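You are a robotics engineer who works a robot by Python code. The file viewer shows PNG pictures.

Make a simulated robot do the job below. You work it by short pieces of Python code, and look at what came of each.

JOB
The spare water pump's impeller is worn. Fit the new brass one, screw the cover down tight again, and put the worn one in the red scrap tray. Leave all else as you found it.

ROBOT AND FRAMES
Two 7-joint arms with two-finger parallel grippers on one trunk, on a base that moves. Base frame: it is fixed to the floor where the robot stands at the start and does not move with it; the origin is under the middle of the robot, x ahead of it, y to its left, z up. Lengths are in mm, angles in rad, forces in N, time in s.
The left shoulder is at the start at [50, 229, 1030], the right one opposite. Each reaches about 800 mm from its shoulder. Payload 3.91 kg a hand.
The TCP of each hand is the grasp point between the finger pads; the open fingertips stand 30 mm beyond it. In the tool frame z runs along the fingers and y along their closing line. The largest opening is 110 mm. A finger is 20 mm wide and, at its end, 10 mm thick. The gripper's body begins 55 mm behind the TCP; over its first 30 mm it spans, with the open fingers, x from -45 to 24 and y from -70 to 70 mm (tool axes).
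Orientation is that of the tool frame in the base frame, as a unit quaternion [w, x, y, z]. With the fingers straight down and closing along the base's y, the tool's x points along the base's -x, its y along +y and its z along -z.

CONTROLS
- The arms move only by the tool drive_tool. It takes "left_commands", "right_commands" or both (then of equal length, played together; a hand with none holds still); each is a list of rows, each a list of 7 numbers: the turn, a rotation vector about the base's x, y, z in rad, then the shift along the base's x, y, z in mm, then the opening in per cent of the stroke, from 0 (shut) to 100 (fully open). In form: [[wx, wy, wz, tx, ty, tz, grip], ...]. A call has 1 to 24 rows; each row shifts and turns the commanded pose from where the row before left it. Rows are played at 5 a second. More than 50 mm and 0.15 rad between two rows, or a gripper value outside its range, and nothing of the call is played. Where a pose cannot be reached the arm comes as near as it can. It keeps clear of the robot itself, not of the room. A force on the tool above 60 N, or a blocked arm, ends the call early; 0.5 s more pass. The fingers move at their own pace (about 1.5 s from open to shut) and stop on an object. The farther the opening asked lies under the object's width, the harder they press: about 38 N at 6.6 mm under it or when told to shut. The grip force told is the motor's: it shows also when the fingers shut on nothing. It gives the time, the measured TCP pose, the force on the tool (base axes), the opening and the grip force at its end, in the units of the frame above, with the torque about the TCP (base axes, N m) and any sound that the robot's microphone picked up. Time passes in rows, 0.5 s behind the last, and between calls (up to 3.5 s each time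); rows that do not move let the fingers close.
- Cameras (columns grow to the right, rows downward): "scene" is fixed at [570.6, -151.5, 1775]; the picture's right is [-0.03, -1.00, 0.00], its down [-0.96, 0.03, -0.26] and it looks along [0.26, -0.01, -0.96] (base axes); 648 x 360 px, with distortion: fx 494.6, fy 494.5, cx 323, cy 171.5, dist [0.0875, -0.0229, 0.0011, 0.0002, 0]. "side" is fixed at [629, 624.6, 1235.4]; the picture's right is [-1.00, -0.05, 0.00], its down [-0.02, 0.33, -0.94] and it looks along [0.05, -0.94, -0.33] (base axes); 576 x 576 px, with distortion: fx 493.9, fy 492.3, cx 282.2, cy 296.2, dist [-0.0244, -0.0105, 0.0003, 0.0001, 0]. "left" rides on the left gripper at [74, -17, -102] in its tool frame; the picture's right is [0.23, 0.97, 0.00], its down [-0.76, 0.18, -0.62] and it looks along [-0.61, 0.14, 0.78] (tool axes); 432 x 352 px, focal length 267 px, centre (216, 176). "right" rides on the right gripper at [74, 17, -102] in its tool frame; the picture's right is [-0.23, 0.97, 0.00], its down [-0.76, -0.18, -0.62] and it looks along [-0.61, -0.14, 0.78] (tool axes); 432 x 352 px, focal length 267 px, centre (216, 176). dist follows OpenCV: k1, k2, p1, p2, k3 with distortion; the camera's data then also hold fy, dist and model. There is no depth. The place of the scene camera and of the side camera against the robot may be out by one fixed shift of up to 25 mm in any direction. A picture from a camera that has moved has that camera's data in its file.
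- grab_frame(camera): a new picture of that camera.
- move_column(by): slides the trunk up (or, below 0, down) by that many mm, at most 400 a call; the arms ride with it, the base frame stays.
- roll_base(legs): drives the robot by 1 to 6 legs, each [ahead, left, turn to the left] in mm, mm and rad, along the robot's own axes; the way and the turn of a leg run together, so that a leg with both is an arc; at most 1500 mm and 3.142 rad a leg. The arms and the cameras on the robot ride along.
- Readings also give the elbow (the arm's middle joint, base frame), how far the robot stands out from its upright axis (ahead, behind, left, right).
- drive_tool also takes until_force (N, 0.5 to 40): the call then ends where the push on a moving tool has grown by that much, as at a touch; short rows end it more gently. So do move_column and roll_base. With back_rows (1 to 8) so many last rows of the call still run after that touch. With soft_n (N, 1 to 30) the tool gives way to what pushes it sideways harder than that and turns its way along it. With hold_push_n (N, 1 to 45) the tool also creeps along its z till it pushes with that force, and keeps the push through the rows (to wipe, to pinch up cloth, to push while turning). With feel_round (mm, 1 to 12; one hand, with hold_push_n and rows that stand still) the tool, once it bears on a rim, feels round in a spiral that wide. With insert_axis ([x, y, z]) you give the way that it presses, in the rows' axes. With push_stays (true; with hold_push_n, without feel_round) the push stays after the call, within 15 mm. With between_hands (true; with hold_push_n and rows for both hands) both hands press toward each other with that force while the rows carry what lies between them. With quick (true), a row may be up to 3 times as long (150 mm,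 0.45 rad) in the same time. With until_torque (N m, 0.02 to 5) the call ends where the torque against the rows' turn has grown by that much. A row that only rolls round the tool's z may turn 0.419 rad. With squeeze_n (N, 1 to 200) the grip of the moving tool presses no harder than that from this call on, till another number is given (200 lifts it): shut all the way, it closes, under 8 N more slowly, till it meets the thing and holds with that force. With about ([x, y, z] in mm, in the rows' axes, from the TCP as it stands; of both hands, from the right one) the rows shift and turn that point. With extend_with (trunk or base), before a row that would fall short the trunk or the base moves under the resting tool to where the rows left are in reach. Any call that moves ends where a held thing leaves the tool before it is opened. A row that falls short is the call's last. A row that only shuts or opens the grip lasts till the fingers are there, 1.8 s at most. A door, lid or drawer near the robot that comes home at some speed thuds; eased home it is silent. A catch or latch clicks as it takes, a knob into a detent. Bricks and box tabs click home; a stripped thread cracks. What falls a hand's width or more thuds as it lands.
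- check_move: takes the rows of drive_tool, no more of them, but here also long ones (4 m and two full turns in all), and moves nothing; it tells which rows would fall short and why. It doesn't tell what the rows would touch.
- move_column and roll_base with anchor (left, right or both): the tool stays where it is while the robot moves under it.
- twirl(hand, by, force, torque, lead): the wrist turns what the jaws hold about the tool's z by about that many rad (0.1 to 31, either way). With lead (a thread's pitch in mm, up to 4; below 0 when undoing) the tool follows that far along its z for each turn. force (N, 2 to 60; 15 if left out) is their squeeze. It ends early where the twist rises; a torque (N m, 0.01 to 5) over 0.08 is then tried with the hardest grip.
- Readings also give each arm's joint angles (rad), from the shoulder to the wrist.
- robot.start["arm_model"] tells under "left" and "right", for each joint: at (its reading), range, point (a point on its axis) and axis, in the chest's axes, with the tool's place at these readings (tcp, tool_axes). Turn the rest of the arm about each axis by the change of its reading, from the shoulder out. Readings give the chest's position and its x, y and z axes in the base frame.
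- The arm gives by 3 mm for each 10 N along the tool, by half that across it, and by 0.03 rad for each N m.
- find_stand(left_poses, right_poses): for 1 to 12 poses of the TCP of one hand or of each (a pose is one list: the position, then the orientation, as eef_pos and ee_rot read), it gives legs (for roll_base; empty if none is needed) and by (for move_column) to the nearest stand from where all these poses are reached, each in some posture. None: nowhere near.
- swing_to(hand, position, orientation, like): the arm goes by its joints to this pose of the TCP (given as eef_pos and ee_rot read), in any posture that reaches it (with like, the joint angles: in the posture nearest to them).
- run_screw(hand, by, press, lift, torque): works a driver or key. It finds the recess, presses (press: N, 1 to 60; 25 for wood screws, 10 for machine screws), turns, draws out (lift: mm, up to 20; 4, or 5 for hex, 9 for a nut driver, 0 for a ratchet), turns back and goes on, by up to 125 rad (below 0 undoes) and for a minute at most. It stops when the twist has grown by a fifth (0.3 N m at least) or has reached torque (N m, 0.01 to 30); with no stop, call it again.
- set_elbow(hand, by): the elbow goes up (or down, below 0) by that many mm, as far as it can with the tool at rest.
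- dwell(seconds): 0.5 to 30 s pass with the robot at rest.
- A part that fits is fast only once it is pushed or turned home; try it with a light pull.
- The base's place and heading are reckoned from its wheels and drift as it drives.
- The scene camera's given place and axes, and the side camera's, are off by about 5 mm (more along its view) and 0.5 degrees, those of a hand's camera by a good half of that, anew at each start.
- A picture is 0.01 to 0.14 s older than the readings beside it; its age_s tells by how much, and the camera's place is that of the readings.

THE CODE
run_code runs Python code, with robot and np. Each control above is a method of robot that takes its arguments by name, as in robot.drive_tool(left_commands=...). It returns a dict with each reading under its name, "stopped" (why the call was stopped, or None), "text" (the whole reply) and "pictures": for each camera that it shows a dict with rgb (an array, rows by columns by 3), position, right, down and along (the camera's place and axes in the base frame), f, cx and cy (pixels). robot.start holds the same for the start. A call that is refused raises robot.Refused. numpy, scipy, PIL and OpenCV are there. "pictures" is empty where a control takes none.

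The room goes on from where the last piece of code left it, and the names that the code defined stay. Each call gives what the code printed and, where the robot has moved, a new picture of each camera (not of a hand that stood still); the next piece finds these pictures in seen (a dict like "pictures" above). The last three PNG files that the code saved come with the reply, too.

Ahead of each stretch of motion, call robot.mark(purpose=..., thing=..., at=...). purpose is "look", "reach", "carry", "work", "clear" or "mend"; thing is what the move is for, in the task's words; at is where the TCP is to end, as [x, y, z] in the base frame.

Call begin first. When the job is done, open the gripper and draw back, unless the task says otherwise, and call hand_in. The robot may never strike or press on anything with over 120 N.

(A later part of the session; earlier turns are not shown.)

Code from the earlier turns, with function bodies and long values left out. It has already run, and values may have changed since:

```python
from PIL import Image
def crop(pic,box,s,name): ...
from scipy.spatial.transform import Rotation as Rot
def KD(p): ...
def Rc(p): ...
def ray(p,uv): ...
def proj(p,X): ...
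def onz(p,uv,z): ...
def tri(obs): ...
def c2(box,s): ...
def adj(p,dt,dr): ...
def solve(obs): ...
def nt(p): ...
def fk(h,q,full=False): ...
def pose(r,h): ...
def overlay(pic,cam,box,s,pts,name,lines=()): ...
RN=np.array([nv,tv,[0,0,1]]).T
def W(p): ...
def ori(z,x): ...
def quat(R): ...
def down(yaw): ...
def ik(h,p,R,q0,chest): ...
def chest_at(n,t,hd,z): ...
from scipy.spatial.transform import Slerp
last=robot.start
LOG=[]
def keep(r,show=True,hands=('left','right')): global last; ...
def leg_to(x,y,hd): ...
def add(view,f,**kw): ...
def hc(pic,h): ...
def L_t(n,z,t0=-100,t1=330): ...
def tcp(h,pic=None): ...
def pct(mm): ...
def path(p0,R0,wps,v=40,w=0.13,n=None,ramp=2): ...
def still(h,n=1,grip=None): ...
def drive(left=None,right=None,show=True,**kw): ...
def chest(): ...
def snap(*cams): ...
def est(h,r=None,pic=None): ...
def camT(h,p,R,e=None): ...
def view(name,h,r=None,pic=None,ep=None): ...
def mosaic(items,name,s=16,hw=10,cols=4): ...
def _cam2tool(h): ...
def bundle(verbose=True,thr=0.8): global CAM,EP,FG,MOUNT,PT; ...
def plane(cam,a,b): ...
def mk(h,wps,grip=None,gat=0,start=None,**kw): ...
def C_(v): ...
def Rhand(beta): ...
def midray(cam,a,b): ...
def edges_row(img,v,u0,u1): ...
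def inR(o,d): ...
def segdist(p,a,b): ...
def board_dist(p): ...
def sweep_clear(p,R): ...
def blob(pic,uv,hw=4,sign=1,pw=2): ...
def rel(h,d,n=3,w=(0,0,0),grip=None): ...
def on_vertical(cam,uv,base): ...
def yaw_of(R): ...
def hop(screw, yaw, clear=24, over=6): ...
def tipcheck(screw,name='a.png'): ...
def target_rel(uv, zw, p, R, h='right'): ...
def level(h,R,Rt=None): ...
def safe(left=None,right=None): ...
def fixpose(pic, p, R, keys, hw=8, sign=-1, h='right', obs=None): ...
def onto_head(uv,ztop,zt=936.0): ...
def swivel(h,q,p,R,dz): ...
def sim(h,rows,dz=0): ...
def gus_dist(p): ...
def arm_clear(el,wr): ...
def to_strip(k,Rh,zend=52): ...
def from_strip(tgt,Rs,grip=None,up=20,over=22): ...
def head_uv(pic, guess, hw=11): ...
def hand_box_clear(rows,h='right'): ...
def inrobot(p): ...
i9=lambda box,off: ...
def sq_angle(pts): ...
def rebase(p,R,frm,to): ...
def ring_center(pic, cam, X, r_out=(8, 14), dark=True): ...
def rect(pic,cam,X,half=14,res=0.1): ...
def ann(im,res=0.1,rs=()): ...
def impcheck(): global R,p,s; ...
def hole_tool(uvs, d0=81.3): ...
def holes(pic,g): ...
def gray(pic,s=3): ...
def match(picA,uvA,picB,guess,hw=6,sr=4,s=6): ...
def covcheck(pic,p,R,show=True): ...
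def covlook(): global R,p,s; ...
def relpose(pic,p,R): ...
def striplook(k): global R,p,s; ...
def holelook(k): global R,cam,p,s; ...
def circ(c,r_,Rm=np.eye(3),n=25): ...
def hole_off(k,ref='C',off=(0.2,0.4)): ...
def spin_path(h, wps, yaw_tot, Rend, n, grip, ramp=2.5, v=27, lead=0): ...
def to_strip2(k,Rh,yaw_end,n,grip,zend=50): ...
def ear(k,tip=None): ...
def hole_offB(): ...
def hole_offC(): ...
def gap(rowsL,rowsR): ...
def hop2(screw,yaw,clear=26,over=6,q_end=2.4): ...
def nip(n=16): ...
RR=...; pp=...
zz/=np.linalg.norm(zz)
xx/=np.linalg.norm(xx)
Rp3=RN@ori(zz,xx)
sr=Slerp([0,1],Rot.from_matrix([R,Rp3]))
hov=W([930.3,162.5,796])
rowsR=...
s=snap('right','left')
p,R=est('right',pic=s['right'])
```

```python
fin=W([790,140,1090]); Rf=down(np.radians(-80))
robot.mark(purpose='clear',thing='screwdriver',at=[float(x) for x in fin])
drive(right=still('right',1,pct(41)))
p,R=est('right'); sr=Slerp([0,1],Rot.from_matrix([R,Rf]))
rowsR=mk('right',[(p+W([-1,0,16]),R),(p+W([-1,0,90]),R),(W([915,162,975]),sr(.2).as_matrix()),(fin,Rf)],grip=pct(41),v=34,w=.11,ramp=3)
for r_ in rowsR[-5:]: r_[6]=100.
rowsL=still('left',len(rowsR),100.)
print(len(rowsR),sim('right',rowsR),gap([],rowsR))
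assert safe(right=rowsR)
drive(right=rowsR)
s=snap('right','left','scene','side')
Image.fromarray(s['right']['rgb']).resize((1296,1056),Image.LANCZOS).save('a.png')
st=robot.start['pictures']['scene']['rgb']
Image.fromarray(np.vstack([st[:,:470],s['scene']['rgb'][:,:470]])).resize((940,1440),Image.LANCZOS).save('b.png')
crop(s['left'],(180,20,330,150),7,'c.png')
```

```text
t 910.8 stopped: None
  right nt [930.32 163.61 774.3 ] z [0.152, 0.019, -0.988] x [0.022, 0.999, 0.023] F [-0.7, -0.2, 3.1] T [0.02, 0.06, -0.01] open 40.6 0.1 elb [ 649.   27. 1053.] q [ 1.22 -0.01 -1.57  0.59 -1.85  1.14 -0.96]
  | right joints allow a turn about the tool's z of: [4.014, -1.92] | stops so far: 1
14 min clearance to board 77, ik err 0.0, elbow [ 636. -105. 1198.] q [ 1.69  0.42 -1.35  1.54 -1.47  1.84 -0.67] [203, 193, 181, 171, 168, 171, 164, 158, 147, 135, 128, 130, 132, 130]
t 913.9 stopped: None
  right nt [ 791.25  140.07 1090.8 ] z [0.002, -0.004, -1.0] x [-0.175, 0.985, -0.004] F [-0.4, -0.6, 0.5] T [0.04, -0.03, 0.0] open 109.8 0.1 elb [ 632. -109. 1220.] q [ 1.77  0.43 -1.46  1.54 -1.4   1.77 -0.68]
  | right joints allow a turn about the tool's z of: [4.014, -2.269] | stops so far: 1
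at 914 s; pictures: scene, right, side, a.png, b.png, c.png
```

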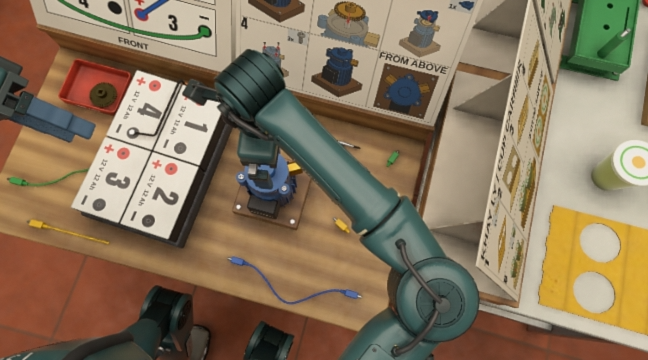

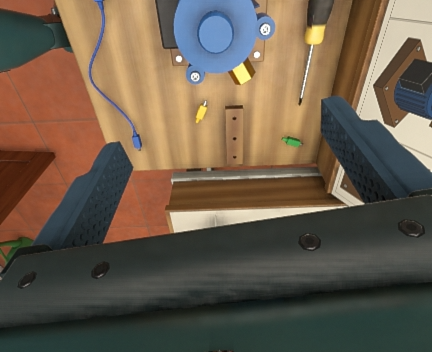

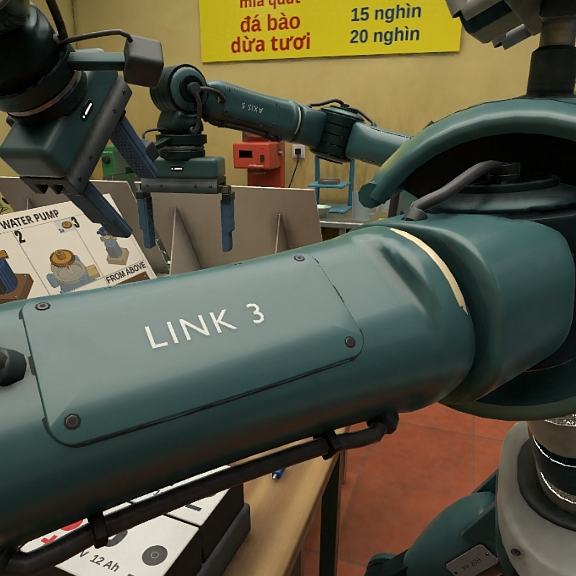

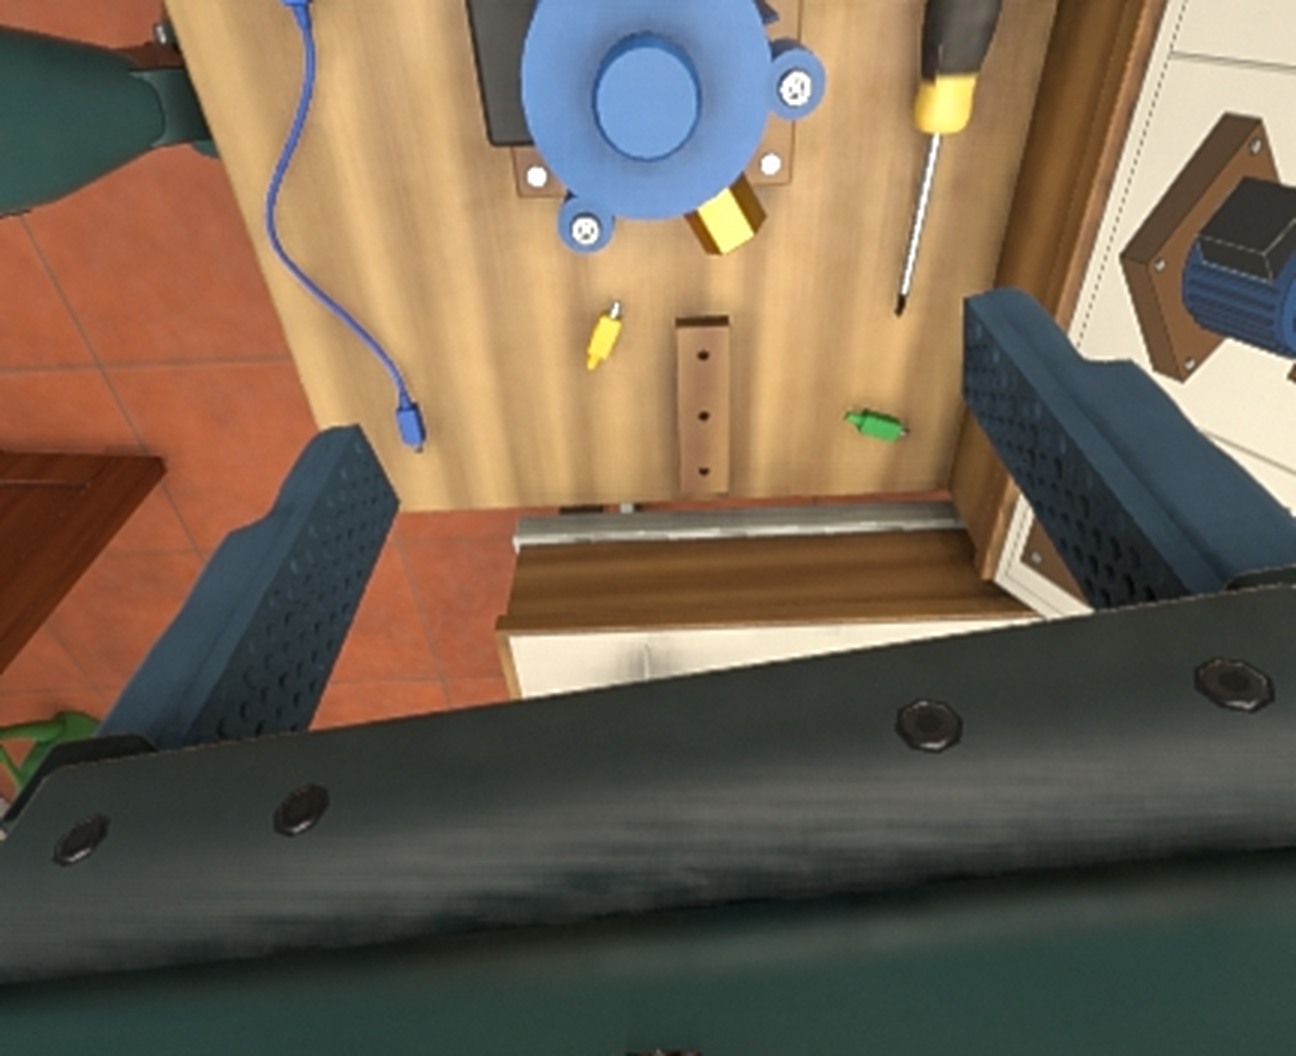

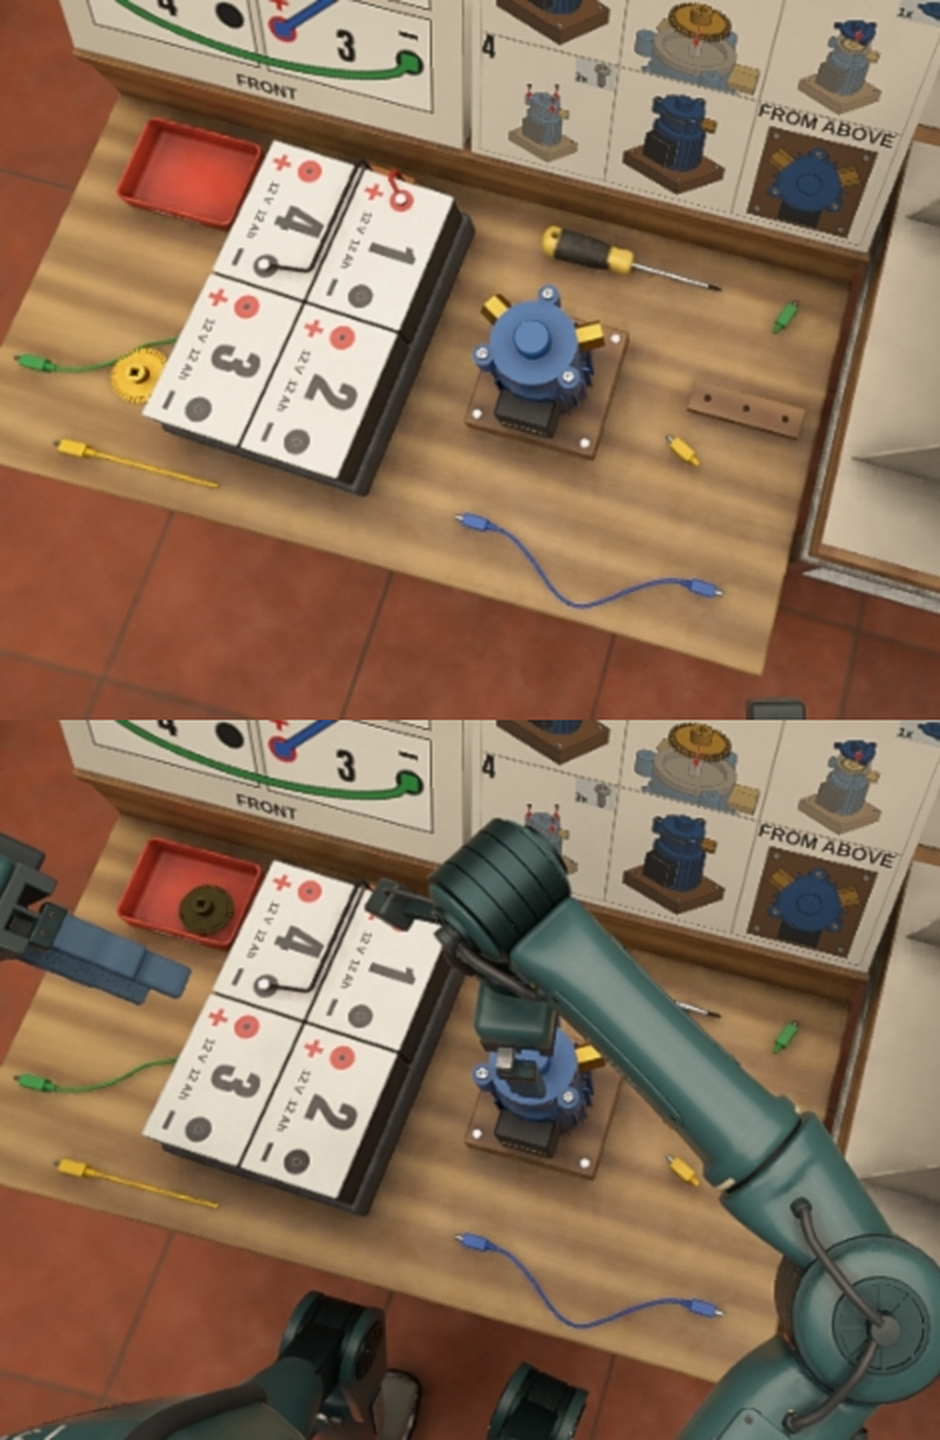

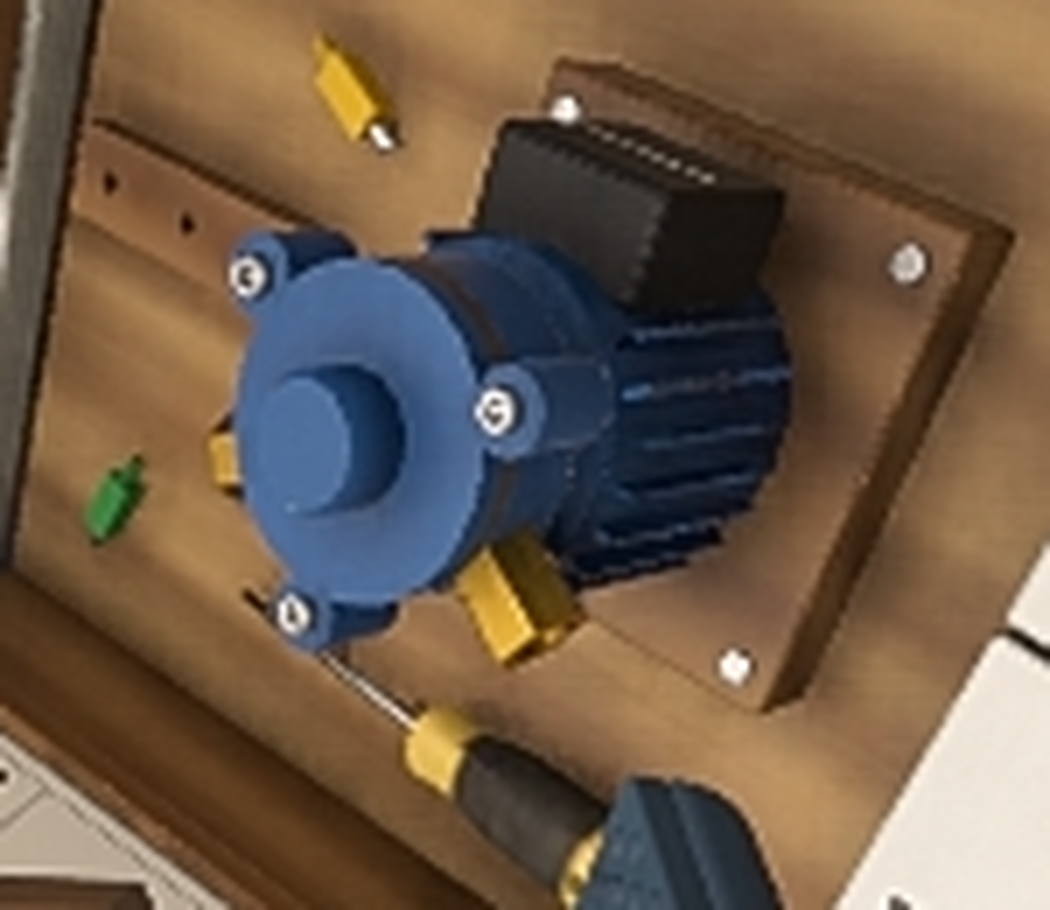

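```python
p,R=est('right',pic=s['right']); cam=camT('right',p,R); f3=c2((0,0),3)
tp=nt(onz(cam,f3(899,315),745.9)); co=nt(onz(cam,f3(937,135),754.5))
print('tip now',tp,'was',nt(PT['tip']),'| collar now',co,'was',nt(PT['collar']),'| angle deg',np.degrees(np.arctan2(co[0]-tp[0],co[1]-tp[1])))
known=('left_','right_','clock','trunk travel','robot x','stands out','chest ','stops so','left joints','right joints','turned','fingers rolled','strokes')
for r in LOG:
    ex=[l for l in r['text'].split('\n') if not l.startswith(known)]
    if ex: print(r.get('clock'),[e[:110] for e in ex])
print(last['left_opening'],last['right_opening'],last['left_contact_force'],last['right_contact_force'])
crop(s['scene'],(50,50,150,125),9,'a.png')
```

```text
tip now [931.29  11.17 745.9 ] was [939.48  12.04 745.89] | collar now [933.77 110.58 754.5 ] was [939.28 113.28 754.55] | angle deg 1.4265041640746652
13.9 ['stopped in row 6 (right hand): the held thing left the tool; the commanded pose is now the measured one']
18.4 ['stopped in row 9 (right hand): the force on the tool changed by as much as was asked; the commanded pose now l']
217.2 ['a touch in row 10; it went on from row 11']
298.8 ['stopped: it has come off its thread and is still held']
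304.5 ['stopped in row 9 (right hand): the force on the tool changed by as much as was asked; the commanded pose now l']
363.1 ['stopped: it has come off its thread and is still held']
369.4 ['stopped in row 10 (right hand): the force on the tool changed by as much as was asked; the commanded pose now ']
454.6 ['stopped: it has come off its thread and is still held']
461.1 ['stopped in row 7 (right hand): the force on the tool changed by as much as was asked; the commanded pose now l']
475.9 ['stopped in row 5 (right hand): the force on the tool changed by as much as was asked; the commanded pose now l']
491.6 ["stopped in leg 1: the robot was blocked (the scanner: something stands in the base's way); the commanded pose "]
495.8 ['stopped in row 5 (right hand): the force on the tool changed by as much as was asked; the commanded pose now l']
575.0 ['stopped in row 6 (right hand): the force on the tool changed by as much as was asked; the commanded pose now l']
711.2 ['stopped: the twist has grown']
801.1 ['stopped: the twist has grown']
802.9 ['stopped in row 7 (left hand): the torque grew by the amount asked; the commanded pose is now the measured one']
893.4 ['stopped: the twist has grown']
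895.8 ['stopped in row 10 (left hand): the torque grew by the amount asked; the commanded pose is now the measured one']
910.1 ['stopped in row 8 (right hand): the force on the tool changed by as much as was asked; the commanded pose now l']
59.4 109.8 [0.4, -0.2, 0.3] [-0.4, -0.6, 0.5]
at 914 s; pictures: a.png
```

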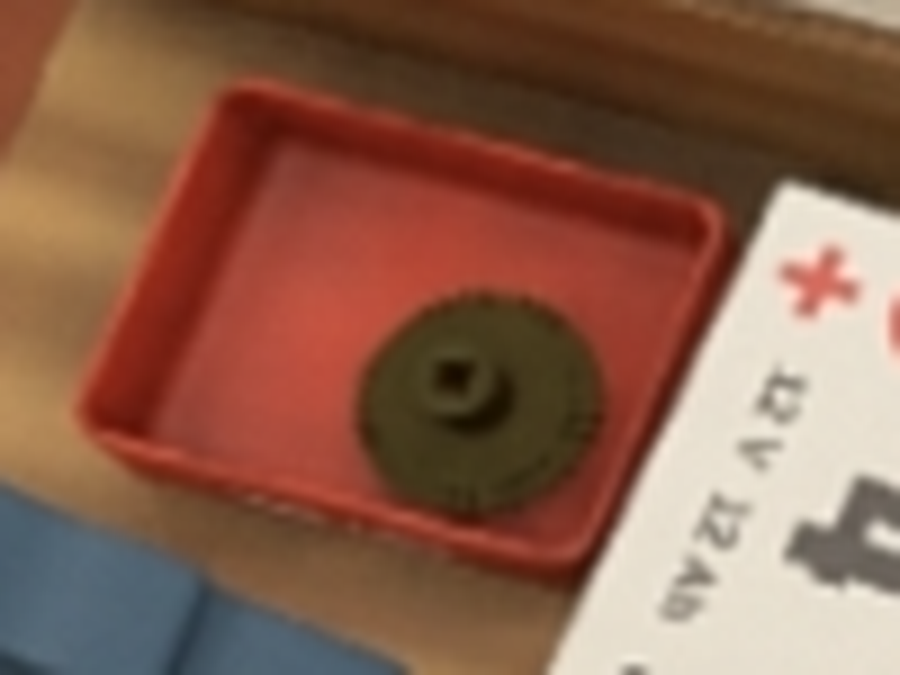

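Request:
hand_in()

```text
Handed in.
```

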